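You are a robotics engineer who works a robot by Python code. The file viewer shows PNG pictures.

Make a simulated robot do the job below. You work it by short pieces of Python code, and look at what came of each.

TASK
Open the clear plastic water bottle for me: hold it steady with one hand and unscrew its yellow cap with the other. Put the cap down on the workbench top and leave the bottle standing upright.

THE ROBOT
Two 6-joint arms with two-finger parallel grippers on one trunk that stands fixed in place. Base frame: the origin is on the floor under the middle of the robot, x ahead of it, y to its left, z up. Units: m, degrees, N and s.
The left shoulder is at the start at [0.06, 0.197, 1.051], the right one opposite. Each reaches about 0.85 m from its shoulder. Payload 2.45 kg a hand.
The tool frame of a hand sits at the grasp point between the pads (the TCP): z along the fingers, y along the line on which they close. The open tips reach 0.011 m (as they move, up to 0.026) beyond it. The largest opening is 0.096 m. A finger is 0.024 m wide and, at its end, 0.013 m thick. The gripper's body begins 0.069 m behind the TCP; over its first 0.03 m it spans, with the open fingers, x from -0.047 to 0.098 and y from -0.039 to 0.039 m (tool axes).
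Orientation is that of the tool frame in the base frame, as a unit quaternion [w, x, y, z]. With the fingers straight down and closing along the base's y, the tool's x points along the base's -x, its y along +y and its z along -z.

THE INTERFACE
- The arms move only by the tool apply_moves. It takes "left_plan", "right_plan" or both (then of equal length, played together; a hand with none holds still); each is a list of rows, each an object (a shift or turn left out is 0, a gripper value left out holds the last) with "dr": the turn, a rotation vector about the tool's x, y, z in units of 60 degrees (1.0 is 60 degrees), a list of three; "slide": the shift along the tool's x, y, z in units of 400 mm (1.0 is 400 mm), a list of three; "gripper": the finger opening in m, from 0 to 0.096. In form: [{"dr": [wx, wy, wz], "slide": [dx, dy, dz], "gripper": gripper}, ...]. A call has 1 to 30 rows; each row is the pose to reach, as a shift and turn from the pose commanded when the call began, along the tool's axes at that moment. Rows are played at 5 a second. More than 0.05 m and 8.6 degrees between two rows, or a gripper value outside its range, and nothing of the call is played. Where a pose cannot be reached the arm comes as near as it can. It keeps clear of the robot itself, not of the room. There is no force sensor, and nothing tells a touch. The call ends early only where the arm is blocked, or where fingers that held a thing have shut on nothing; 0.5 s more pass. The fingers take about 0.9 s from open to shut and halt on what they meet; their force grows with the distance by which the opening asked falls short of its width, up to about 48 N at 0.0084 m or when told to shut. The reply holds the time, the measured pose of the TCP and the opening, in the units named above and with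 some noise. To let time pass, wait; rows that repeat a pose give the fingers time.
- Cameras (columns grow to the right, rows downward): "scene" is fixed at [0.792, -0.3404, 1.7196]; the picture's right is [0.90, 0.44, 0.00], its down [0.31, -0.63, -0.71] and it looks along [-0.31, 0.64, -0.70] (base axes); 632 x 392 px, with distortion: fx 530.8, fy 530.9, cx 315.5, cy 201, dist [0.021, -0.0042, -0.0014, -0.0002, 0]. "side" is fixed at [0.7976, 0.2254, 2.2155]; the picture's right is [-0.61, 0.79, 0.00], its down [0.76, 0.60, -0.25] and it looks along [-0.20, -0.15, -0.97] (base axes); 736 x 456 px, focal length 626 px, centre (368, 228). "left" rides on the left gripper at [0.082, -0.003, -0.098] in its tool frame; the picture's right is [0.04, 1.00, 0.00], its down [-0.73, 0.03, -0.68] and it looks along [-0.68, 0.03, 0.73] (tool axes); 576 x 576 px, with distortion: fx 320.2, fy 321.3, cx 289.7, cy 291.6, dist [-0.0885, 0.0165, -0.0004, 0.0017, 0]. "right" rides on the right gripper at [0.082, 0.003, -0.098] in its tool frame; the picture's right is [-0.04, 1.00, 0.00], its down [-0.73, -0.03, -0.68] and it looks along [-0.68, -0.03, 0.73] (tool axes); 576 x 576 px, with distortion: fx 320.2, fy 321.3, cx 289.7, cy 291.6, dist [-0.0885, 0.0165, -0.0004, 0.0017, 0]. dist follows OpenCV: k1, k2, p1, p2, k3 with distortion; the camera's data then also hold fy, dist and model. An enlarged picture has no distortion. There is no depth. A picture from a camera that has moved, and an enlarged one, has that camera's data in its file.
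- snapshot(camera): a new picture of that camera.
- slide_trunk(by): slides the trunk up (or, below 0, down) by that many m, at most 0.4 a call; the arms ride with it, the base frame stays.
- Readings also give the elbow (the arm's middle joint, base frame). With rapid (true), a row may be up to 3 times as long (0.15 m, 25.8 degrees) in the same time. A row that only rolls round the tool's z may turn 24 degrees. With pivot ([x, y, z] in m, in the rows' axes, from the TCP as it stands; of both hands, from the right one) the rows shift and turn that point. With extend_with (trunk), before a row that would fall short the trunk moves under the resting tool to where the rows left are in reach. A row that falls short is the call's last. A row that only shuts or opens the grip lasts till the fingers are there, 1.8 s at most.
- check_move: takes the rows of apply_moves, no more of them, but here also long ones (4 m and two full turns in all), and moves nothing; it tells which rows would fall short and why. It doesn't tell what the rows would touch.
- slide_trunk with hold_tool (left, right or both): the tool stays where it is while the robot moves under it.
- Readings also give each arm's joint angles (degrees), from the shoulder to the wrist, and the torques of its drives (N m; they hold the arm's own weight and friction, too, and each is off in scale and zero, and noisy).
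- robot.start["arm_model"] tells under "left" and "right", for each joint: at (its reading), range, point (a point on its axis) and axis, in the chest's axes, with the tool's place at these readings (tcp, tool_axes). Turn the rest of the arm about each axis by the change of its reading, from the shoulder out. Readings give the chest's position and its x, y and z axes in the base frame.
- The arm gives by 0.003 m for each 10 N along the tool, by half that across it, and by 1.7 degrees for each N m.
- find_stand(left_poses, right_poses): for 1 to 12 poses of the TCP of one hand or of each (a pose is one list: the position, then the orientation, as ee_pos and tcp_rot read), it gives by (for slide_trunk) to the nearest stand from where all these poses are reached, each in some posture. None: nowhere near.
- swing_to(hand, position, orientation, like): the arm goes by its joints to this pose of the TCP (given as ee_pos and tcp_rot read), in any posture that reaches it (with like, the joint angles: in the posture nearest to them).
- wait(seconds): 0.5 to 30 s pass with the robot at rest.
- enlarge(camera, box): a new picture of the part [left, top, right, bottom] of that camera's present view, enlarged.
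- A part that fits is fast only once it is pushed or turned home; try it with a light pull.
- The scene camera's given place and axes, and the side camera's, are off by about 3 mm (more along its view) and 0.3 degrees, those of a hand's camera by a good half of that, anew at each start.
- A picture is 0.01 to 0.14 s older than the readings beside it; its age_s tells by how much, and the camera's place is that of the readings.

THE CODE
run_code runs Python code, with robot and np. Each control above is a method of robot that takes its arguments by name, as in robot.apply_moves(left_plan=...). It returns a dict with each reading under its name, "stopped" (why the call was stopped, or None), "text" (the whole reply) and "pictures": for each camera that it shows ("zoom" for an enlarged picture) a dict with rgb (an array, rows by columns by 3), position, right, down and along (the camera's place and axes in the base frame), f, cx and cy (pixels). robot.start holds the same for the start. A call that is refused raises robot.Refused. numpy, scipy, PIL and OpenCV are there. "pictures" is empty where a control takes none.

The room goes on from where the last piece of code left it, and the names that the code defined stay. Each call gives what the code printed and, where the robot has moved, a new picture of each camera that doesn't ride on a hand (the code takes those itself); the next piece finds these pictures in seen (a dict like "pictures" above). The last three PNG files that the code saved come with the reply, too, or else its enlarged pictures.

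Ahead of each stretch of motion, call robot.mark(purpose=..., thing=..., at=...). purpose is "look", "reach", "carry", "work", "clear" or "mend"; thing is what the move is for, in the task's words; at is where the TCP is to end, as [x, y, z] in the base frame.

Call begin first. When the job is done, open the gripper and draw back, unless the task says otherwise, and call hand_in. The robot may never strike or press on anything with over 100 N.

Request:
begin()

```text
The code runs in /workdir/runs/start0.
time: 0.0
left_ee_pos: [0.4433, 0.2446, 1.2718]
left_tcp_rot: [0.0, 0.0, 1.0, 0.0]
left_opening: 0.096
left_joint angles: [-15.9, 18.5, 0.0, 52.5, -21.2, 113.2, 8.2]
left_joint torques: [-4.24, -8.65, -1.07, -3.68, -0.09, 0.03, 0.05]
left_elbow: [0.1986, 0.2651, 1.3503]
right_ee_pos: [0.4317, -0.0752, 1.2341]
right_tcp_rot: [0.0, -0.001, 1.0, 0.001]
right_opening: 0.0961
right_joint angles: [-34.2, 23.3, 0.0, 64.6, -16.9, 103.1, 31.9]
right_joint torques: [-3.05, -12.57, -0.97, -4.85, 0.11, 0.01, -0.03]
right_elbow: [0.1988, -0.2113, 1.3573]
trunk travel left (down, up): [-0.526, 0.064]
chest position: [-0.0002, -0.0002, 1.0484]
chest axes: [[1.0, 0.0, -0.0005], [0.0, 1.0, 0.0], [0.0005, 0.0, 1.0]]
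at 0 s; pictures: scene, side
```

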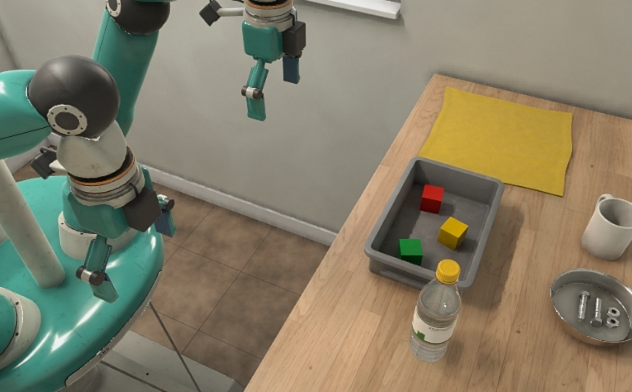

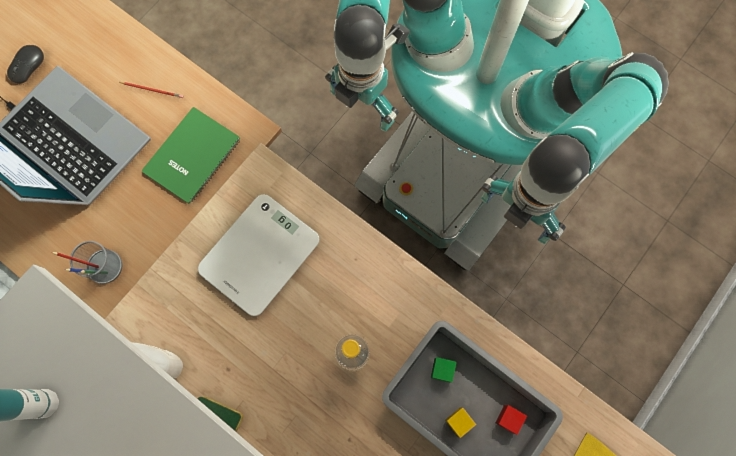

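```python
import json
from PIL import Image
s=robot.start
print(s.keys())
print(s['arm_model'])
for k,p in s['pictures'].items():
    print(k,{a:(b if a!='rgb' else b.shape) for a,b in p.items()})
z1=robot.enlarge(camera='scene',box=[380,250,490,370])
z2=robot.enlarge(camera='side',box=[310,310,400,400])
for z in (z1,z2):
    print({a:(b if a!='rgb' else b.shape) for a,b in z['pictures']['zoom'].items()})
```

```text
dict_keys(['stopped', 'text', 'time', 'left_ee_pos', 'left_tcp_rot', 'left_opening', 'left_joint angles', 'left_joint torques', 'left_elbow', 'right_ee_pos', 'right_tcp_rot', 'right_opening', 'right_joint angles', 'right_joint torques', 'right_elbow', 'trunk travel left (down, up)', 'chest position', 'chest axes', 'pictures', 'arm_model'])
{'left': {'at': [-15.89, 18.49, 0.0, 52.49, -21.19, 113.25, 8.18], 'range': [[-129.0, 129.0], [-84.0, 118.0], [0.0, 0.0], [2.0, 147.0], [-164.0, 164.0], [-115.0, 115.0], [-172.0, 172.0]], 'point': [[0.0595, 0.143, -0.147], [0.0594, 0.1972, 0.0015], [0.09, 0.2217, 0.094], [0.1937, 0.2662, 0.3024], [0.2656, 0.2687, 0.3689], [0.4419, 0.2432, 0.4456], [0.442, 0.2434, 0.3756]], 'axis': [[-0.0005, 0.3429, 0.9394], [0.274, 0.9035, -0.3296], [0.0, 0.0, 0.0], [0.274, 0.9035, -0.3296], [-0.9091, 0.1314, -0.3954], [0.142, 0.9899, 0.0026], [-0.0011, -0.0024, 1.0]], 'slides': [False, False, False, False, False, False, False], 'tcp': [0.4421, 0.2438, 0.224], 'tool_axes': [[-1.0, -0.0002, -0.0011], [-0.0002, 1.0, 0.0024], [0.0011, 0.0024, -1.0]]}, 'right': {'at': [-34.21, 23.35, 0.0, 64.57, -16.9, 103.11, 31.94], 'range': [[-129.0, 129.0], [-84.0, 118.0], [0.0, 0.0], [2.0, 147.0], [-164.0, 164.0], [-115.0, 115.0], [-172.0, 172.0]], 'point': [[0.0595, -0.143, -0.147], [0.0594, -0.1972, 0.0015], [0.0923, -0.2078, 0.0958], [0.196, -0.2105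, 0.309], [0.2703, -0.1763, 0.3628], [0.4305, -0.0764, 0.4068], [0.4306, -0.0764, 0.3368]], 'axis': [[0.0005, 0.3429, -0.9394], [-0.5623, 0.7769, 0.2833], [0.0, 0.0, 0.0], [-0.5623, 0.7769, 0.2833], [0.8264, 0.5153, 0.2272], [-0.5292, 0.8485, 0.0002], [0.0002, 0.0003, -1.0]], 'slides': [False, False, False, False, False, False, False], 'tcp': [0.4306, -0.0763, 0.1852], 'tool_axes': [[-1.0, -0.0001, -0.0002], [-0.0001, 1.0, 0.0003], [0.0002, 0.0003, -1.0]]}}
scene {'position': array([ 0.792 , -0.3404,  1.7196]), 'right': array([0.8994, 0.4372, 0.    ]), 'down': array([ 0.3078, -0.6333, -0.71  ]), 'along': array([-0.3104,  0.6386, -0.7042]), 'f': 530.8, 'cx': 315.5, 'cy': 201.0, 'fy': 530.9, 'dist': array([ 0.021 , -0.0042, -0.0014, -0.0002,  0.    ]), 'model': 'radial', 'age_s': 0.113, 'rgb': (392, 632, 3)}
right {'position': array([ 0.3501, -0.0717,  1.3311]), 'right': array([ 3.950e-02,  9.992e-01, -6.000e-04]), 'down': array([ 0.7333, -0.0285,  0.6792]), 'along': array([ 0.6787, -0.0273, -0.7338]), 'f': 320.2, 'cx': 289.7, 'cy': 291.6, 'fy': 321.3, 'dist': array([-0.0885,  0.0165, -0.0004,  0.0017,  0.    ]), 'model': 'radial', 'age_s': 0.128, 'rgb': (576, 576, 3)}
left {'position': array([0.3603, 0.2407, 1.3713]), 'right': array([-0.0405,  0.9992,  0.0018]), 'down': array([0.7333, 0.0285, 0.6793]), 'along': array([ 0.6787,  0.0289, -0.7339]), 'f': 320.2, 'cx': 289.7, 'cy': 291.6, 'fy': 321.3, 'dist': array([-0.0885,  0.0165, -0.0004,  0.0017,  0.    ]), 'model': 'radial', 'age_s': 0.123, 'rgb': (576, 576, 3)}
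side {'position': array([0.7976, 0.2254, 2.2155]), 'right': array([-0.6148,  0.7887,  0.    ]), 'down': array([ 0.7635,  0.5952, -0.2507]), 'along': array([-0.1977, -0.1541, -0.9681]), 'f': 626.4, 'cx': 368.0, 'cy': 228.0, 'age_s': 0.129, 'rgb': (456, 736, 3)}
{'position': array([ 0.792 , -0.3404,  1.7196]), 'right': array([0.8994, 0.4372, 0.    ]), 'down': array([ 0.3078, -0.6333, -0.71  ]), 'along': array([-0.3104,  0.6386, -0.7042]), 'f': 1725.2, 'cx': -71.8, 'cy': -159.4, 'age_s': 0.113, 'rgb': (389, 632, 3)}
{'position': array([0.7976, 0.2254, 2.2155]), 'right': array([-0.6148,  0.7887,  0.    ]), 'down': array([ 0.7635,  0.5952, -0.2507]), 'along': array([-0.1977, -0.1541, -0.9681]), 'f': 3173.9, 'cx': 433.9, 'cy': -415.5, 'age_s': 0.129, 'rgb': (456, 736, 3)}
at 0 s; pictures: 002_zoom.png, 003_zoom.png
```

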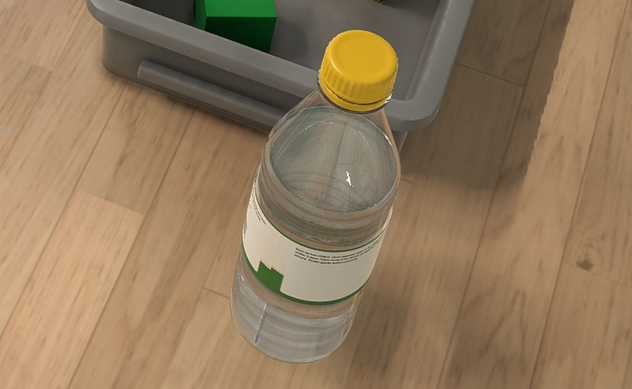

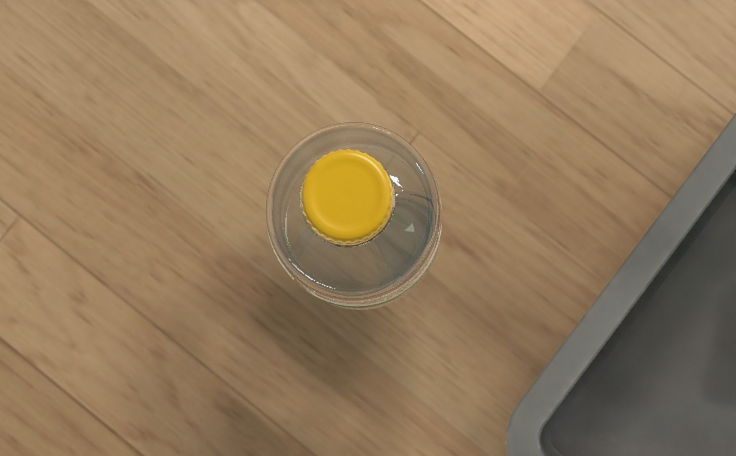

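```python
import cv2
from scipy.spatial.transform import Rotation as R
def ray(p,u,v):
    fy=p.get('fy',p['f'])
    if 'dist' in p:
        K=np.array([[p['f'],0,p['cx']],[0,fy,p['cy']],[0,0,1]])
        x,y=cv2.undistortPoints(np.array([[[u,v]]],float),K,np.array(p['dist'],float))[0,0]
    else: x,y=(u-p['cx'])/p['f'],(v-p['cy'])/fy
    d=np.array(p['along'])+x*np.array(p['right'])+y*np.array(p['down'])
    return np.array(p['position']),d/np.linalg.norm(d)
def tri(*rs):
    A=np.zeros((3,3));b=np.zeros(3)
    for o,d in rs:
        M=np.eye(3)-np.outer(d,d);A+=M;b+=M@o
    x=np.linalg.solve(A,b)
    return x,[round(float(np.linalg.norm(np.cross(x-o,d))),4) for o,d in rs]
def onz(r,z):
    o,d=r;return o+d*(z-o[2])/d[2]
def proj(p,X):
    X=np.atleast_2d(X)-np.array(p['position'])
    c=np.stack([X@np.array(p['right']),X@np.array(p['down']),X@np.array(p['along'])],1)
    K=np.array([[p['f'],0,p['cx']],[0,p.get('fy',p['f']),p['cy']],[0,0,1]])
    return cv2.projectPoints(c,np.zeros(3),np.zeros(3),K,np.array(p.get('dist',np.zeros(5)),float))[0][:,0]
Z1=z1['pictures']['zoom'];Z2=z2['pictures']['zoom']
print(tri(ray(Z1,361,56),ray(Z2,346,193)))
P=s['pictures']
Image.fromarray(np.hstack([P['left']['rgb'],P['right']['rgb']])).save('h.png')
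Image.fromarray(P['scene']['rgb']).resize((1264,784),Image.LANCZOS).save('s.png')
Image.fromarray(P['side']['rgb']).resize((1472,912),Image.LANCZOS).save('d.png')
```

```text
(array([0.75914945, 0.1591613 , 1.12773845]), [0.0017, 0.0017])
at 0 s; pictures: h.png, s.png, d.png
```

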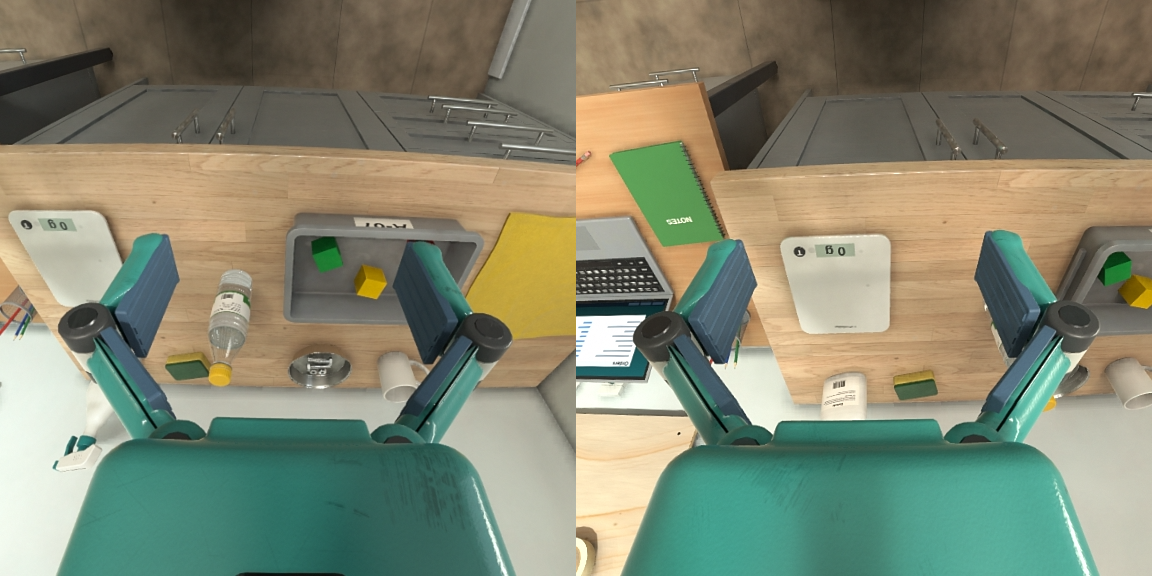

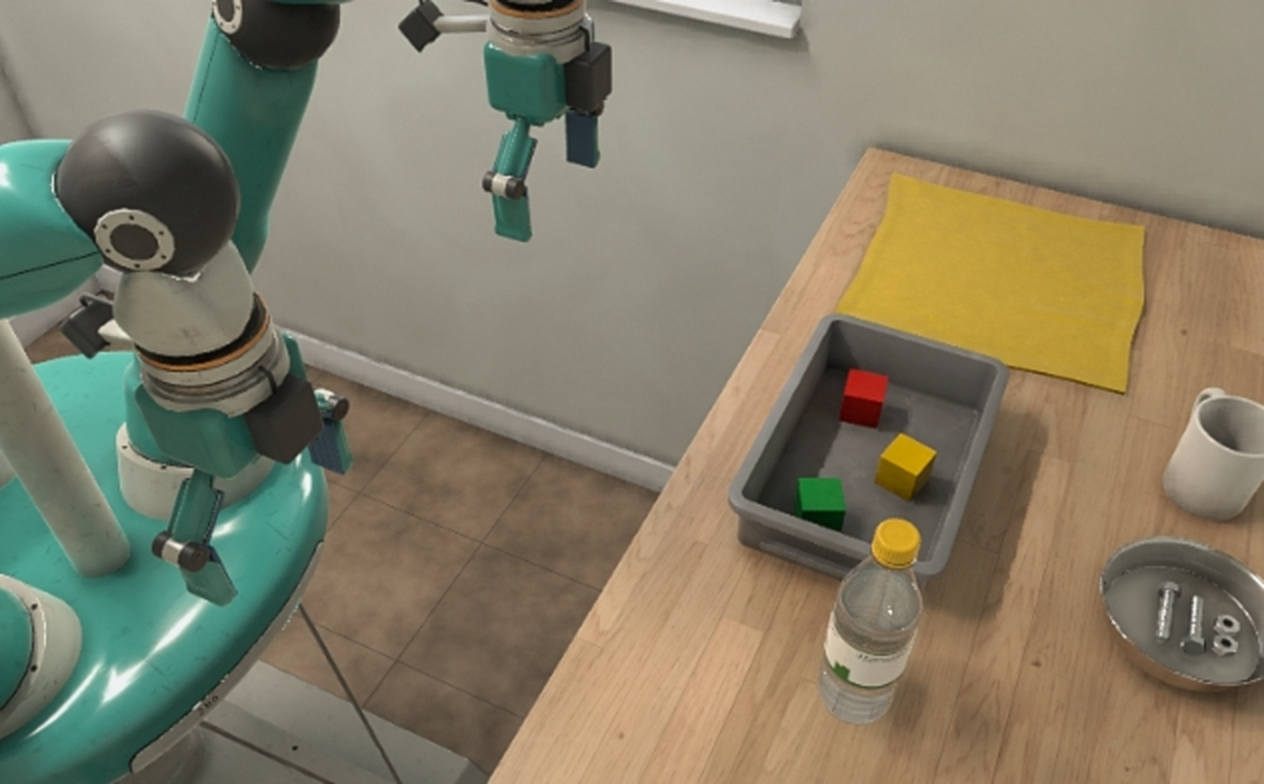

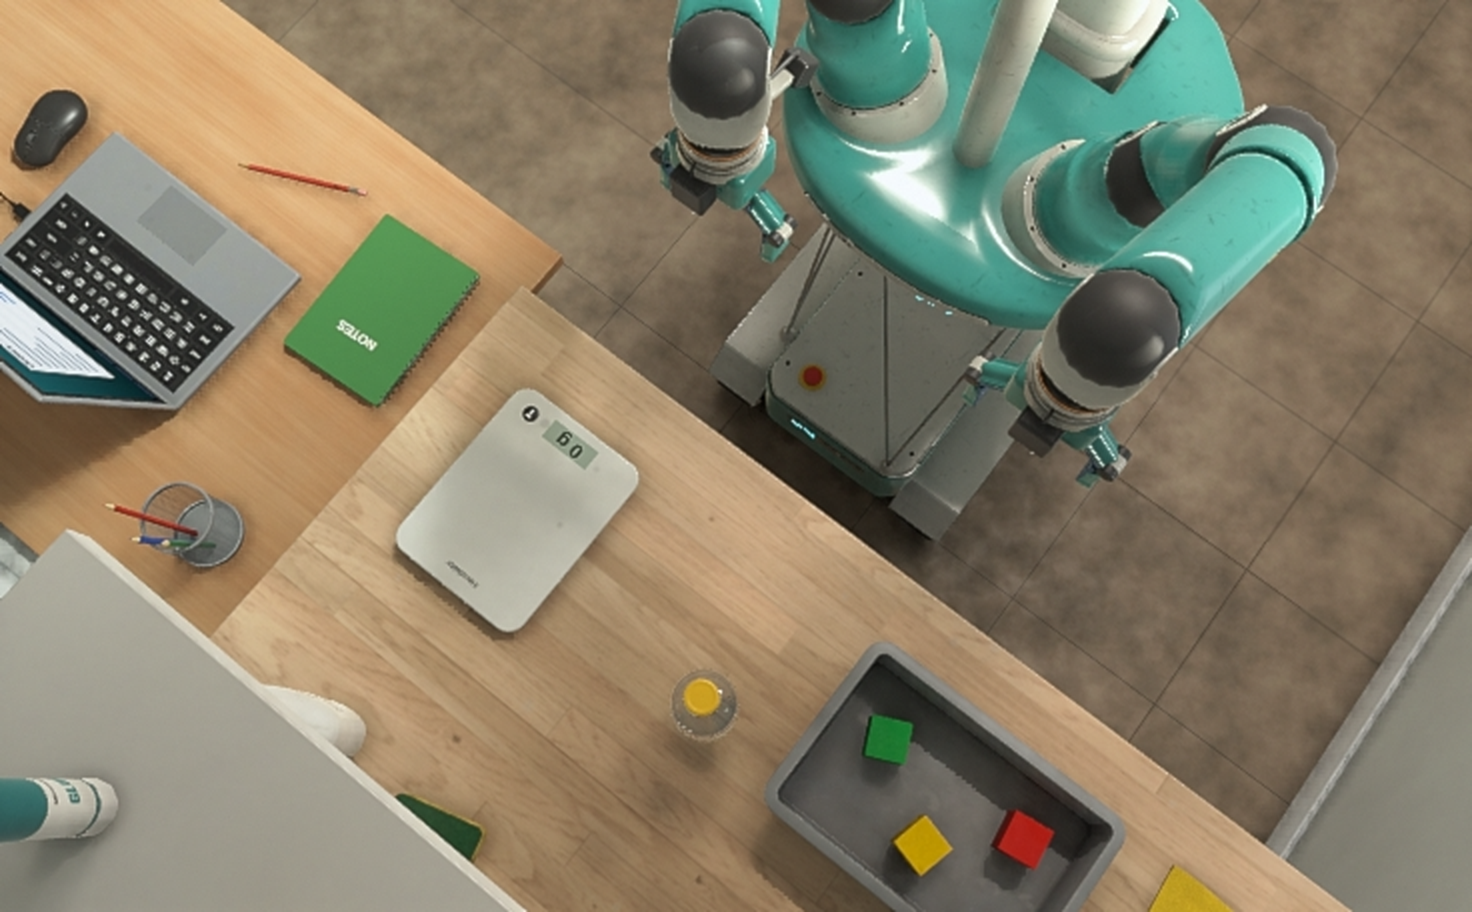

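```python
z3=robot.enlarge(camera='left',box=[160,260,300,400]);Z3=z3['pictures']['zoom']
print({a:(b if a!='rgb' else b.shape) for a,b in Z3.items()})
S,D,L,Rr=P['scene'],P['side'],P['left'],P['right']
print('cloth corner',tri(ray(S,419.5,151.5),ray(D,586.5,433)))
print('knot',tri(ray(S,310,367.5),ray(D,356,259.5)))
print('knot2',tri(ray(S,517.5,331.5),ray(D,349.5,440)))
print('bench corner',tri(ray(Rr,711-576,171),ray(D,261,143)))
print('green top',tri(ray(S,410,247),ray(D,444,370),ray(L,326,261)))
print('bin corner',tri(ray(S,366,248),ray(D,440,322),ray(L,289,231)))
```

```text
{'position': array([0.3603, 0.2407, 1.3713]), 'right': array([-0.0405,  0.9992,  0.0018]), 'down': array([0.7333, 0.0285, 0.6793]), 'along': array([ 0.6787,  0.0289, -0.7339]), 'f': 1283.8, 'cx': 534.5, 'cy': 129.7, 'age_s': 0.123, 'rgb': (576, 576, 3)}
cloth corner (array([0.59833331, 0.60631009, 0.94804796]), [0.0034, 0.0034])
knot (array([0.59931938, 0.03980053, 0.91105336]), [0.0021, 0.0021])
knot2 (array([0.89233807, 0.25530896, 0.91346736]), [0.0028, 0.0028])
bench corner (array([ 0.517647  , -0.30220748,  0.88439591]), [0.0009, 0.0009])
green top (array([0.6726275 , 0.31608388, 0.95899141]), [0.0034, 0.0046, 0.0033])
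bin corner (array([0.60525075, 0.25448976, 0.98457635]), [0.0032, 0.0048, 0.0048])
at 0 s; pictures: 004_zoom.png
```

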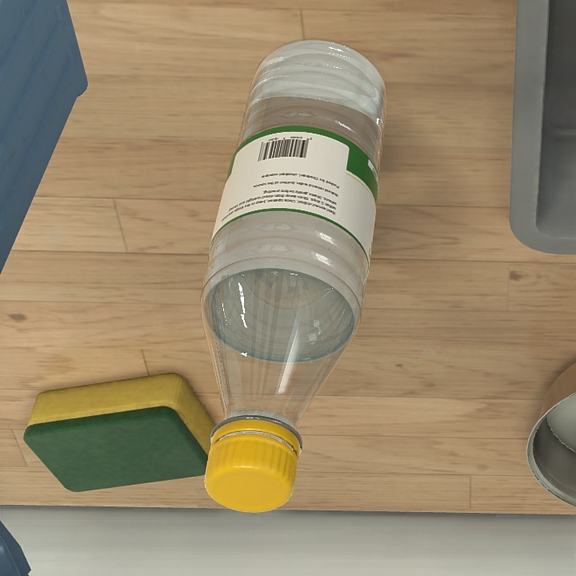

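```python
print(tri(ray(Z1,361,56),ray(Z2,346,193),ray(Z3,249,488)))
def overlay(p,c,rings,scale=2,crop=None):
    im=cv2.resize(p['rgb'].copy(),None,fx=scale,fy=scale,interpolation=cv2.INTER_CUBIC)
    t=np.linspace(0,2*np.pi,60)
    for z,r in rings:
        X=np.stack([c[0]+r*np.cos(t),c[1]+r*np.sin(t),z+0*t],1)
        uv=(proj(p,X)+0.5)*scale-0.5
        for q in uv: cv2.circle(im,tuple(np.round(q).astype(int).tolist()),1,(255,0,0),-1)
    return im
c=(0.759,0.159)
rings=[(1.128,0.015),(1.113,0.0155),(1.05,0.032),(1.015,0.032),(0.965,0.032),(0.92,0.032)]
for i,p in enumerate((Z1,Z2,Z3)):
    Image.fromarray(overlay(p,c,rings)).save(f'o{i}.png')
```

```text
(array([0.75907   , 0.15861982, 1.12808667]), [0.0016, 0.0019, 0.0007])
at 0 s; pictures: o0.png, o1.png, o2.png
```

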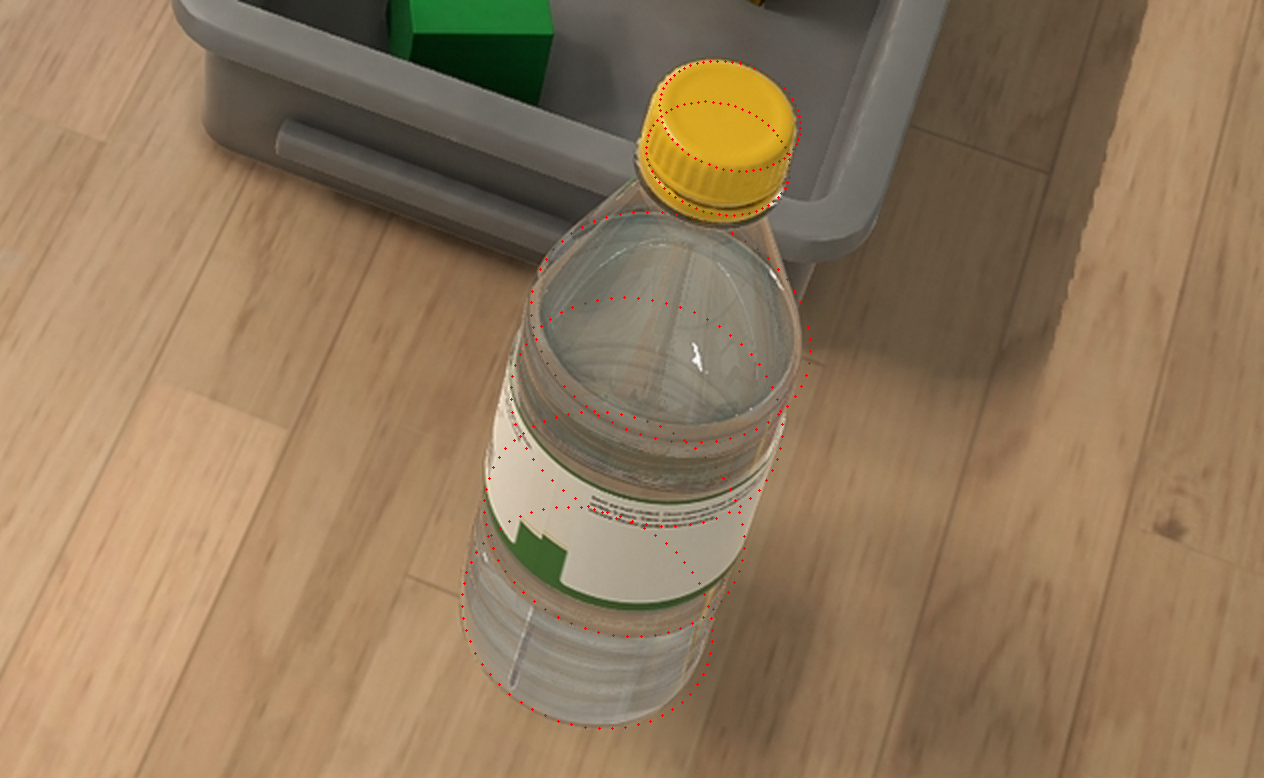

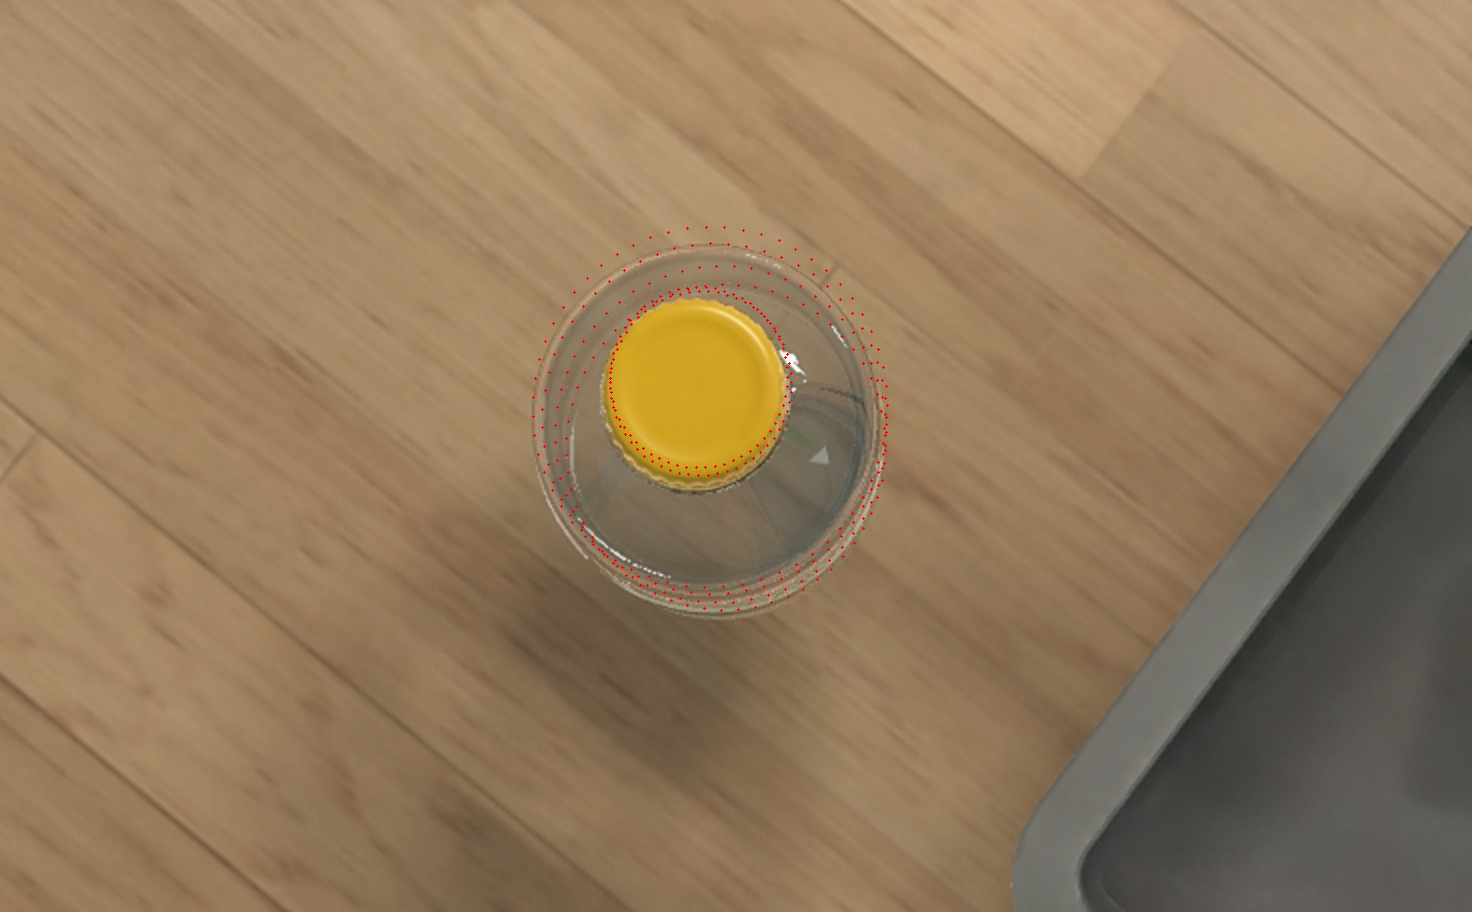

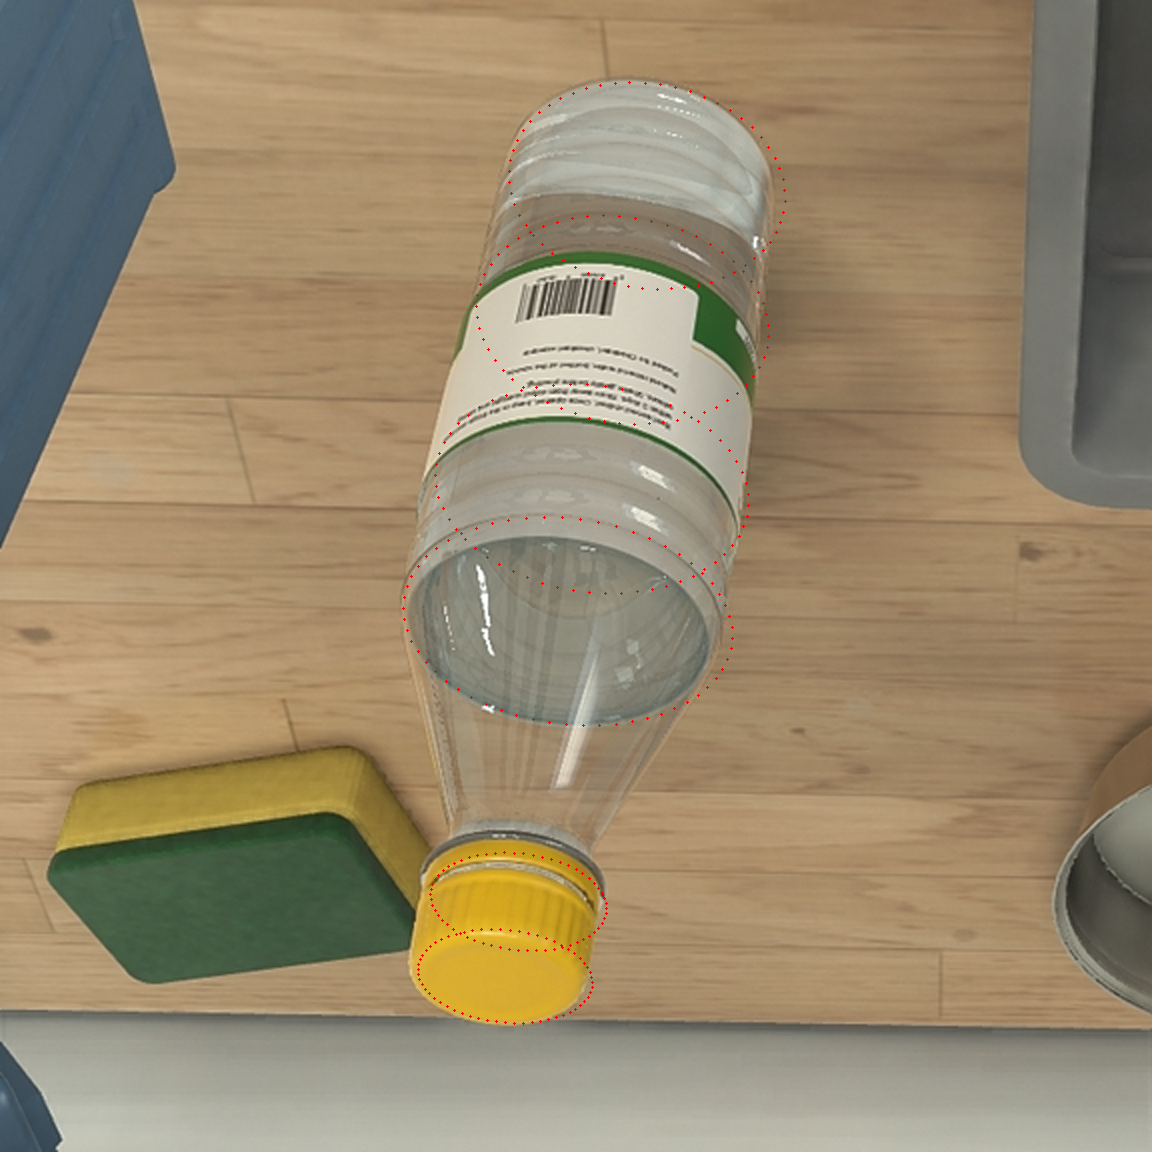

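```python
np.set_printoptions(precision=4,suppress=True,linewidth=160)
print('edge',[onz(ray(D,*q),0.913) for q in [(261,143),(450,285),(670,452)]])
print('edge S',[onz(ray(S,*q),0.913) for q in [(245,391),(435,74)]])
print('scale',[onz(ray(D,*q),0.93) for q in [(262,192),(322,236),(255,319),(196,271)]])
print('bin',[onz(ray(D,*q),0.985) for q in [(440,319),(381,400),(565,412)]])
for z in (1.3,1.4,1.5,1.6): print('shelf',z,[onz(ray(D,*q),z) for q in [(38,265),(262,455)]])
AM=s['arm_model']
def fk(side,q,chest):
    m=AM[side];Rm=np.eye(3);t=np.zeros(3);pts=[]
    for i in range(7):
        p=np.array(m['point'][i]);a=np.array(m['axis'][i]);pts.append(Rm@p+t+chest)
        if np.linalg.norm(a)<.5: continue
        Ri=R.from_rotvec(a/np.linalg.norm(a)*np.radians(q[i]-m['at'][i])).as_matrix()
        t=t+Rm@(p-Ri@p);Rm=Rm@Ri
    return Rm@np.array(m['tcp'])+t+chest,R.from_matrix(Rm@np.array(m['tool_axes']).T),pts
from scipy.optimize import least_squares
def ik(side,pos,rot,q0,chest):
    idx=[0,1,3,4,5,6]
    def f(x):
        q=np.zeros(7);q[idx]=x
        p,r,_=fk(side,q,chest)
        return np.r_[(p-pos)*1000,(r*rot.inv()).as_rotvec()*300]
    o=least_squares(f,np.array(q0,float)[idx])
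    q=np.zeros(7);q[idx]=o.x
    return q,np.linalg.norm(o.fun)
def Q(r): x,y,z,w=r.as_quat();return [float(w),float(x),float(y),float(z)]
def RQ(q): return R.from_quat([q[1],q[2],q[3],q[0]])
DOWN=RQ([0,0,1,0])
def ori(yaw,tilt):  # tilt: fingers' slope under the horizontal
    return R.from_euler('z',yaw,degrees=True)*R.from_euler('y',-(90-tilt),degrees=True)*DOWN
print('top-down in place',robot.find_stand(left_poses=[[0.759,0.158,1.14]+Q(DOWN)])['text'])
print('top-down near',robot.find_stand(left_poses=[[0.58,0.14,1.15]+Q(DOWN),[0.58,0.14,1.19]+Q(DOWN)])['text'])
ch=np.array(s['chest position'])+[0,0,0.055]
for yaw in (30,40,50,60):
  for tilt in (20,25):
    q,e=ik('right',np.array([0.755,0.154,1.01]),ori(yaw,tilt),[-30,70,0,45,-90,20,90],ch)
    q2,e2=ik('right',np.array([0.575,0.135,1.02]),ori(yaw,tilt),q,ch)
    print(yaw,tilt,q.round(0),round(e,1),q2.round(0),round(e2,1))
for z in (1.15,1.19,1.22):
    print(ik('left',np.array([0.575,0.14,z]),DOWN,s['left_joint angles'],ch))
```

```text
edge [array([ 0.5239, -0.29  ,  0.913 ]), array([0.5233, 0.2297, 0.913 ]), array([0.5254, 0.766 , 0.913 ])]
edge S [array([ 0.5229, -0.042 ,  0.913 ]), array([0.5178, 0.9982, 0.913 ])]
scale [array([ 0.6122, -0.2083,  0.93  ]), array([ 0.6086, -0.0451,  0.93  ]), array([ 0.8285, -0.0432,  0.93  ]), array([ 0.8283, -0.2049,  0.93  ])]
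bin [array([0.6047, 0.2536, 0.985 ]), array([0.7966, 0.2559, 0.985 ]), array([0.6006, 0.5429, 0.985 ])]
shelf 1.3 [array([ 0.9571, -0.2724,  1.3   ]), array([0.9558, 0.1633, 1.3   ])]
shelf 1.4 [array([ 0.9397, -0.218 ,  1.4   ]), array([0.9385, 0.1701, 1.4   ])]
shelf 1.5 [array([ 0.9223, -0.1636,  1.5   ]), array([0.9213, 0.1768, 1.5   ])]
shelf 1.6 [array([ 0.9049, -0.1093,  1.6   ]), array([0.904 , 0.1836, 1.6   ])]
top-down in place by: None
top-down near by: None
30 20 [ -24.   73.    0.   60. -173.   14.  154.] 0.0 [ -32.   52.    0.  112. -167.   46.  156.] 0.0
30 25 [ -24.   73.    0.   57. -147.    7.  129.] 0.0 [ -33.   50.    0.  111. -162.   38.  152.] 0.0
40 20 [-20.  73.   0.  57. -53. -13.  28.] 0.0 [-27.  51.   0. 112.  -6. -41. -16.] 0.0
40 25 [-21.  73.   0.  54. -93.  -7.  69.] 0.0 [-28.  49.   0. 110.  -3. -33. -18.] 0.0
50 20 [-17.  76.   0.  49. -98. -21.  67.] 0.0 [-23.  50.   0. 109. -28. -37.  -4.] 0.0
50 25 [ -18.   76.    0.   45. -121.  -21.   91.] 0.0 [-24.  49.   0. 107. -29. -29.  -2.] 0.0
60 20 [ -15.   83.    0.   31. -120.  -36.   87.] 0.0 [-19.  51.   0. 104. -54. -35.  13.] 0.0
60 25 [ -16.   85.    0.   24. -135.  -39.  102.] 0.0 [-20.  50.   0. 103. -58. -28.  19.] 0.0
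(array([-15.6883,  41.5267,   0.    ,  54.846 , -19.2685,  89.3375,  16.8955]), np.float64(2.247046329331609e-13))
(array([-17.0892,  43.6842,   0.    ,  43.2497, -19.3547,  98.7093,  15.0946]), np.float64(1.2951203916312448e-13))
(array([-18.1262,  48.2954,   0.    ,  28.3896, -20.1127, 108.7049,  12.5316]), np.float64(1.8035616318722724e-10))
at 0 s; pictures: scene, side
```

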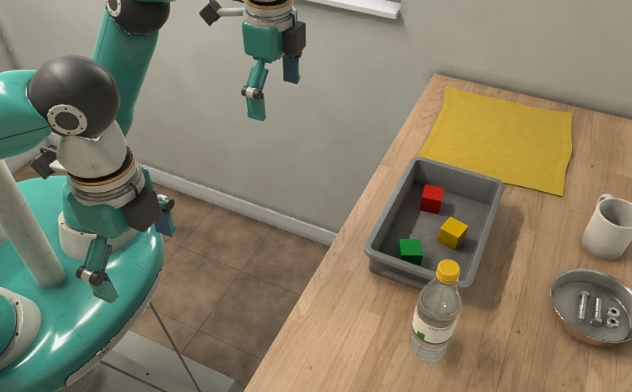

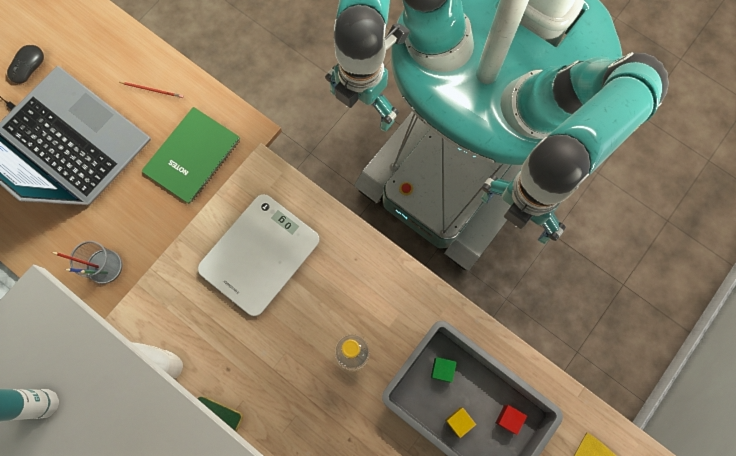

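```python
for x in (0.45,0.5,0.53,0.55,0.57,0.58):
    print(x,[robot.find_stand(left_poses=[[x,0.14,z]+Q(DOWN)]).get('by') for z in (0.94,1.1,1.15,1.19)])
cur={'left':(np.array(s['left_ee_pos']),RQ(s['left_tcp_rot'])),'right':(np.array(s['right_ee_pos']),RQ(s['right_tcp_rot']))}
def row(base,p,r,g=None):
    p0,r0=base
    d={'slide':(r0.inv().apply(np.array(p)-p0)/0.4).tolist(),'dr':(np.degrees((r0.inv()*r).as_rotvec())/60).tolist()}
    if g is not None:d['gripper']=float(g)
    return d
for x in (0.55,0.575,0.6):
  for z in (1.15,1.19):
    print(x,z,robot.check_move(left_plan=[row(cur['left'],[x,0.14,z],DOWN)])['text'])
```

```text
0.45 [0.0, 0.0, 0.0, 0.0]
0.5 [0.0, 0.0, 0.0, 0.0]
0.53 [0.0, 0.0, 0.0, None]
0.55 [0.0, 0.0, 0.0, None]
0.57 [0.0, 0.0, None, None]
0.58 [0.0, 0.0, None, None]
0.55 1.15 every row is in reach
0.55 1.19 every row is in reach
0.575 1.15 every row is in reach
0.575 1.19 left hand would fall short: row 1 (row 1: joint 5 at its end (1 is at the shoulder); short by 0.02 m and 0.0 degrees; the last pose is in reach with the trunk moved by 0.05 m; with extend_with the robot looks for a place from which the rows are in reach)
0.6 1.15 left hand would fall short: row 1 (row 1: joint 5 at its end (1 is at the shoulder); short by 0.012 m and 0.0 degrees; the last pose is in reach with the trunk moved by 0.05 m; with extend_with the robot looks for a place from which the rows are in reach)
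0.6 1.19 left hand would fall short: row 1 (row 1: joint 5 at its end (1 is at the shoulder); short by 0.072 m and 0.0 degrees; the last pose is in reach with the trunk moved by 0.05 m; with extend_with the robot looks for a place from which the rows are in reach)
at 0 s; pictures: scene, side
```

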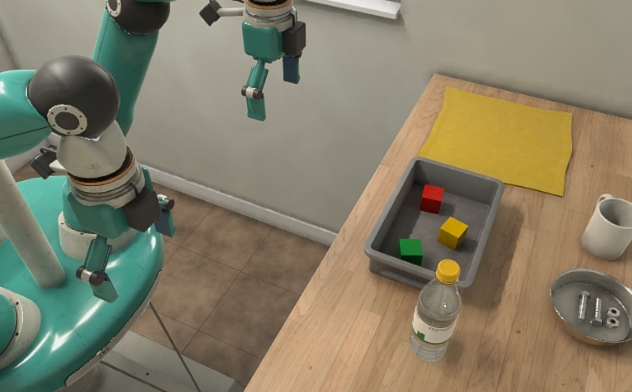

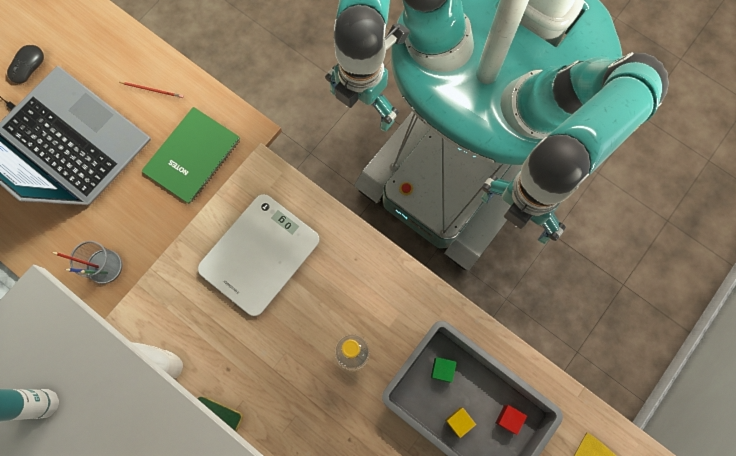

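```python
B0=np.array([0.7595,0.158]);ZB=0.913;ZG=1.007
RH=ori(50,21);AD=np.array([np.cos(np.radians(50)),np.sin(np.radians(50)),0])
G=np.r_[B0,ZG];PRE=G-0.075*AD+[0,0,0.018]
W=np.array([0.578,0.14])
def prof(n,a=0.25):
    t=(np.arange(n*50)+.5)/(n*50);v=np.minimum(1,np.minimum(t,1-t)/a);c=np.cumsum(v)/v.sum()
    return c[49::50]
ch=np.array(s['chest position'])+[0,0,0.05]
q0=np.array(s['right_joint angles'])
qp,e=ik('right',PRE,RH,[-20,60,0,80,-50,-25,20],ch);print(qp,e)
qg,e=ik('right',G,RH,qp,ch);print(qg,e)
print(ik('right',np.r_[W,ZG+.01],RH,qp,ch))
pp,rp,_=fk('right',q0,ch)
for u in prof(24,.3):
    q=q0+(qp-q0)*u;p,r,pts=fk('right',q,ch)
    print(p,round(np.linalg.norm(p-pp),3),round(np.degrees((rp.inv()*r).magnitude()),1),r.apply([0,0,1]),'cam',p+r.apply([.115,0,-.11]),q[4:].round())
    pp,rp=p,r
print(ik('left',np.r_[W,1.2],DOWN,s['left_joint angles'],ch),ik('left',np.r_[W,1.15],DOWN,s['left_joint angles'],ch))
o=robot.snapshot(camera='left');print(o.keys())
```

```text
[-14.3163  60.6779   0.      74.4154 -75.8378 -23.3001  41.632 ] 3.9573844816721116e-13
[ -17.6254   77.1573    0.       44.6881 -107.1293  -20.9376   77.4753] 6.292686050670182e-12
(array([-23.387 ,  50.376 ,   0.    , 107.6106, -28.2623, -34.1323,  -3.1004]), np.float64(2.691861590565632e-13))
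[ 0.4329 -0.0764  1.2824] 0.003 0.4 [ 0.0074 -0.     -1.    ] cam [ 0.3171 -0.0762  1.3916] [-17. 103.  32.]
[ 0.4409 -0.0754  1.2785] 0.009 1.2 [ 0.0278 -0.002  -0.9996] cam [ 0.3229 -0.0743  1.3853] [-18. 101.  32.]
[ 0.4541 -0.0739  1.2721] 0.015 2.0 [ 0.0618 -0.0055 -0.9981] cam [ 0.3325 -0.0715  1.3748] [-19.  98.  32.]
[ 0.4723 -0.072   1.2634] 0.02 2.8 [ 0.1093 -0.0109 -0.9939] cam [ 0.346  -0.068   1.3601] [-21.  95.  33.]
[ 0.4955 -0.07    1.2526] 0.026 3.6 [ 0.17   -0.0181 -0.9853] cam [ 0.3636 -0.0643  1.3414] [-23.  90.  33.]
[ 0.5232 -0.0678  1.2401] 0.03 4.3 [ 0.243  -0.0261 -0.9697] cam [ 0.385  -0.0609  1.3188] [-26.  84.  33.]
[ 0.5548 -0.0653  1.2263] 0.035 5.0 [ 0.3267 -0.0331 -0.9445] cam [ 0.4102 -0.0582  1.2925] [-29.  77.  34.]
[ 0.5879 -0.0619  1.212 ] 0.036 5.5 [ 0.4148 -0.0354 -0.9092] cam [ 0.4377 -0.0566  1.2643] [-32.  70.  34.]
[ 0.6189 -0.0576  1.1986] 0.034 5.5 [ 0.4971 -0.0295 -0.8672] cam [ 0.4644 -0.0558  1.2368] [-36.  62.  35.]
[ 0.6473 -0.0517  1.1856] 0.032 5.4 [ 0.572  -0.0137 -0.8201] cam [ 0.4901 -0.0555  1.2101] [-39.  55.  36.]
[ 0.6728 -0.044   1.1728] 0.03 5.5 [ 0.6381  0.0135 -0.7698] cam [ 0.5144 -0.0551  1.1842] [-43.  47.  36.]
[ 0.6949 -0.0344  1.1599] 0.027 5.5 [ 0.694   0.0528 -0.718 ] cam [ 0.5371 -0.0544  1.159 ] [-46.  40.  37.]
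[ 0.7135 -0.0226  1.1465] 0.026 5.6 [ 0.7383  0.1042 -0.6664] cam [ 0.5577 -0.0529  1.1343] [-50.  32.  37.]
[ 0.728  -0.0089  1.1324] 0.024 5.7 [ 0.7695  0.1671 -0.6164] cam [ 0.5761 -0.0505  1.1099] [-53.  25.  38.]
[0.7383 0.0066 1.1175] 0.024 5.8 [ 0.7865  0.2402 -0.569 ] cam [ 0.5918 -0.0469  1.0858] [-57.  17.  39.]
[0.744  0.0235 1.1017] 0.024 6.0 [ 0.7882  0.3217 -0.5247] cam [ 0.6046 -0.0421  1.0617] [-60.  10.  39.]
[0.7449 0.0412 1.0851] 0.024 6.1 [ 0.7737  0.4092 -0.4837] cam [ 0.614  -0.0362  1.0378] [-64.   2.  40.]
[0.7415 0.0575 1.0694] 0.023 5.7 [ 0.7463  0.4913 -0.4491] cam [ 0.6196 -0.0299  1.0162] [-67.  -4.  40.]
[0.7354 0.0712 1.0559] 0.02 5.0 [ 0.7124  0.5614 -0.4211] cam [ 0.622  -0.0241  0.998 ] [-70. -10.  41.]
[0.7284 0.0822 1.0447] 0.017 4.1 [ 0.6775  0.6182 -0.3986] cam [ 0.6222 -0.0191  0.9831] [-72. -15.  41.]
[0.7216 0.0904 1.036 ] 0.014 3.3 [ 0.646   0.6614 -0.3811] cam [ 0.6213 -0.015   0.9717] [-74. -19.  41.]
[0.7161 0.0961 1.0299] 0.01 2.4 [ 0.6212  0.6916 -0.3686] cam [ 0.6201 -0.0121  0.9635] [-75. -21.  41.]
[0.7125 0.0995 1.0262] 0.006 1.4 [ 0.6055  0.7093 -0.3609] cam [ 0.6191 -0.0103  0.9587] [-76. -23.  42.]
[0.7113 0.1005 1.025 ] 0.002 0.5 [ 0.6001  0.7152 -0.3584] cam [ 0.6188 -0.0097  0.9571] [-76. -23.  42.]
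(array([-17.5136,  46.5918,   0.    ,  34.736 , -19.6965, 104.1345,  13.5896]), np.float64(3.4728200514490145e-13)) (array([-15.7773,  42.4418,   0.    ,  52.1976, -19.2614,  91.0031,  16.4073]), np.float64(2.9769004282164364e-13))
dict_keys(['stopped', 'text', 'taken', 'pictures'])
at 0 s; pictures: none, as the robot has not moved
```

```python
def bez(Ps,u):
    Ps=[np.array(p,float) for p in Ps]
    while len(Ps)>1: Ps=[a+(b-a)*u for a,b in zip(Ps,Ps[1:])]
    return Ps[0]
def ik3(side,pos,w,q0,chest):
    def mk(x): return np.array([x[0],x[1],0,x[2],*w])
    o=least_squares(lambda x:(fk(side,mk(x),chest)[0]-pos)*1000,np.array(q0)[[0,1,3]])
    return mk(o.x)
def Rz(a): return R.from_euler('z',a,degrees=True)
YAW0=-178
def plan1(st,N=24,verbose=True):
    ch=np.array(st['chest position']);q0=np.array(st['right_joint angles'])
    p0=np.array(st['right_ee_pos']);r0=RQ(st['right_tcp_rot'])
    pf,rf,_=fk('right',q0,ch);ch=ch+(p0-pf)
    Ps=[p0,p0+[0.09,0.01,-0.09],PRE-0.10*AD+[0,0,0.035],PRE]
    l0=np.array(st['left_ee_pos'])
    rp=[];lp=[];q=q0;qf=np.array([-25,20,0,110,-20,-30,0.]);pp,rr=p0,r0
    for u,ul in zip(prof(N,.22),prof(N,.125)):
        p=bez(Ps,u);qf,e=ik('right',p,RH,qf,ch)
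        h=1-(1-u)**1.5
        q=ik3('right',p,(1-h)*q0[4:]+h*qf[4:],q,ch);_,r,pts=fk('right',q,ch)
        pl=l0+(np.r_[W,1.195]-l0)*u
        if verbose: print(p,round(np.linalg.norm(p-pp),3),round(np.degrees((rr.inv()*r).magnitude()),1),r.apply([0,0,1]),q.round(),'cam',(p+r.apply([.115,0,-.11])).round(3),round(np.linalg.norm(pl-p),3))
        pp,rr=p,r
        rp.append((p,r,None));lp.append((pl,Rz(YAW0*ul)*DOWN,0.052 if u>.5 else None))
    return lp,rp
st=dict(s)
for k in ('chest position','left_ee_pos','right_ee_pos'): st[k]=np.array(s[k])+[0,0,.05]
lp,rp=plan1(st)
```

```text
[ 0.4331 -0.075   1.2827] 0.002 1.1 [ 0.0167 -0.0074 -0.9998] [-34.  23.   0.  65. -18. 102.  32.] cam [ 0.316 -0.074  1.391] 0.322
[ 0.4372 -0.0745  1.2786] 0.006 3.1 [ 0.0644 -0.0299 -0.9975] [-35.  22.   0.  68. -20.  99.  34.] cam [ 0.315 -0.07   1.381] 0.32
[ 0.4442 -0.0734  1.2715] 0.01 4.8 [ 0.1405 -0.0623 -0.9881] [-37.  21.   0.  72. -24.  94.  36.] cam [ 0.315 -0.066  1.364] 0.316
[ 0.4542 -0.0713  1.2615] 0.014 6.1 [ 0.239  -0.0945 -0.9664] [-38.  19.   0.  78. -29.  88.  38.] cam [ 0.316 -0.062  1.34 ] 0.311
[ 0.4673 -0.0678  1.2481] 0.019 7.0 [ 0.3492 -0.1116 -0.9304] [-39.  18.   0.  85. -34.  79.  40.] cam [ 0.321 -0.062  1.311] 0.305
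[ 0.483  -0.0627  1.2322] 0.023 7.2 [ 0.4523 -0.0999 -0.8862] [-39.  17.   0.  91. -39.  70.  41.] cam [ 0.331 -0.066  1.279] 0.297
[ 0.4991 -0.0565  1.2158] 0.024 6.5 [ 0.5295 -0.0612 -0.8461] [-38.  17.   0.  96. -43.  60.  42.] cam [ 0.344 -0.072  1.25 ] 0.288
[ 0.5154 -0.0493  1.1993] 0.024 6.0 [ 0.5836 -0.0046 -0.812 ] [-36.  17.   0. 100. -47.  52.  41.] cam [ 0.361 -0.078  1.224] 0.28
[ 0.5319 -0.0412  1.1827] 0.025 5.6 [ 0.6197  0.0626 -0.7823] [-33.  18.   0. 103. -49.  43.  40.] cam [ 0.379 -0.083  1.199] 0.271
[ 0.5484 -0.0323  1.1662] 0.025 5.4 [ 0.6425  0.1351 -0.7543] [-31.  20.   0. 104. -51.  34.  38.] cam [ 0.399 -0.086  1.175] 0.264
[ 0.5648 -0.0226  1.1499] 0.025 5.2 [ 0.6558  0.2092 -0.7254] [-28.  22.   0. 105. -53.  26.  37.] cam [ 0.42  -0.088  1.152] 0.256
[ 0.5811 -0.0123  1.1339] 0.025 5.0 [ 0.6625  0.2823 -0.6939] [-25.  25.   0. 105. -54.  19.  35.] cam [ 0.441 -0.088  1.128] 0.25
[ 0.5972 -0.0014  1.1184] 0.025 4.8 [ 0.6644  0.3528 -0.6589] [-23.  28.   0. 104. -56.  11.  33.] cam [ 0.463 -0.086  1.105] 0.244
[0.613  0.01   1.1035] 0.025 4.6 [ 0.6629  0.4191 -0.6205] [-21.  31.   0. 103. -57.   5.  32.] cam [ 0.485 -0.081  1.082] 0.239
[0.6284 0.0217 1.0894] 0.024 4.4 [ 0.6587  0.4803 -0.5791] [-19.  35.   0. 101. -59.  -2.  31.] cam [ 0.506 -0.075  1.059] 0.235
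[0.6433 0.0338 1.0761] 0.023 4.1 [ 0.6523  0.5358 -0.536 ] [-17.  39.   0.  98. -61.  -7.  31.] cam [ 0.527 -0.067  1.038] 0.231
[0.6577 0.0461 1.0638] 0.023 3.9 [ 0.6441  0.5852 -0.4927] [-16.  43.   0.  95. -63. -12.  31.] cam [ 0.547 -0.058  1.018] 0.228
[0.6713 0.0586 1.0526] 0.022 3.5 [ 0.6341  0.6281 -0.451 ] [-15.  48.   0.  91. -65. -16.  32.] cam [ 0.566 -0.048  1.   ] 0.226
[0.6842 0.0711 1.0427] 0.02 3.1 [ 0.623   0.664  -0.4135] [-14.  52.   0.  87. -68. -20.  34.] cam [ 0.584 -0.037  0.984] 0.224
[0.6945 0.0817 1.0354] 0.017 2.2 [ 0.6131  0.689  -0.3864] [-14.  55.   0.  83. -70. -22.  36.] cam [ 0.598 -0.027  0.972] 0.223
[0.7021 0.09   1.0304] 0.012 1.4 [ 0.606   0.7041 -0.3701] [-14.  57.   0.  79. -72. -23.  38.] cam [ 0.608 -0.02   0.964] 0.221
[0.7073 0.0959 1.0272] 0.008 0.7 [ 0.6019  0.7119 -0.3618] [-14.  59.   0.  77. -74. -23.  39.] cam [ 0.614 -0.014  0.96 ] 0.22
[0.7103 0.0994 1.0255] 0.005 0.3 [ 0.6003  0.7148 -0.3588] [-14.  60.   0.  76. -75. -24.  40.] cam [ 0.618 -0.011  0.958] 0.22
[0.7113 0.1005 1.025 ] 0.002 0.0 [ 0.6001  0.7152 -0.3584] [-14.  60.   0.  75. -75. -23.  41.] cam [ 0.619 -0.01   0.957] 0.22
at 0 s; pictures: none, as the robot has not moved
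```

```python
robot.mark(purpose='reach',thing='clear plastic water bottle',at=G.tolist())
o=robot.slide_trunk(by=0.05);print(o['text'])
def sync(o):
    for h in ('left','right'): cur[h]=(np.array(o[h+'_ee_pos']),RQ(o[h+'_tcp_rot']))
sync(o)
lp,rp=plan1(o,verbose=False)
def rows(h,pl): return [row(cur[h],*x) for x in pl]
def play(left=None,right=None,**kw):
    a={}
    if left: a['left_plan']=rows('left',left)
    if right: a['right_plan']=rows('right',right)
    o=robot.apply_moves(**a,**kw)
    print(o['text'])
    for h,pl in (('left',left),('right',right)):
        if pl: cur[h]=(np.array(pl[-1][0],float),pl[-1][1])
    for h in ('left','right'):
        print(h,'err mm',((np.array(o[h+'_ee_pos'])-cur[h][0])*1000).round(1),'deg',np.degrees((RQ(o[h+'_tcp_rot'])*cur[h][1].inv()).as_rotvec()).round(2))
    if o['stopped']: print('STOPPED',o['stopped'])
    return o
ext=[(G,RH,None),(np.r_[W,ZG+.01],RH,None)]
print(robot.check_move(left_plan=rows('left',lp+[lp[-1]]*2),right_plan=rows('right',rp+ext))['text'])
```

```text
time: 1.2
left_ee_pos: [0.4437, 0.2426, 1.3211]
left_tcp_rot: [0.0, 0.0, 1.0, 0.0]
left_opening: 0.096
left_joint angles: [-15.9, 18.5, 0.0, 52.5, -21.2, 113.2, 8.2]
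left_joint torques: [-4.81, -8.29, -1.08, -4.03, -0.18, 0.09, 0.0]
left_elbow: [0.1963, 0.2655, 1.4022]
right_ee_pos: [0.4334, -0.0763, 1.2825]
right_tcp_rot: [-0.001, -0.001, 1.0, 0.001]
right_opening: 0.0961
right_joint angles: [-34.1, 23.4, 0.0, 64.4, -16.9, 103.2, 31.9]
right_joint torques: [-3.24, -12.47, -0.75, -4.98, 0.12, 0.09, -0.04]
right_elbow: [0.1969, -0.2087, 1.4077]
trunk travel left (down, up): [-0.576, 0.014]
chest position: [0.0002, -0.0004, 1.1]
chest axes: [[1.0, 0.0, -0.0007], [0.0, 1.0, 0.0], [0.0007, 0.0, 1.0]]
every row is in reach
at 1 s; pictures: scene, side
```

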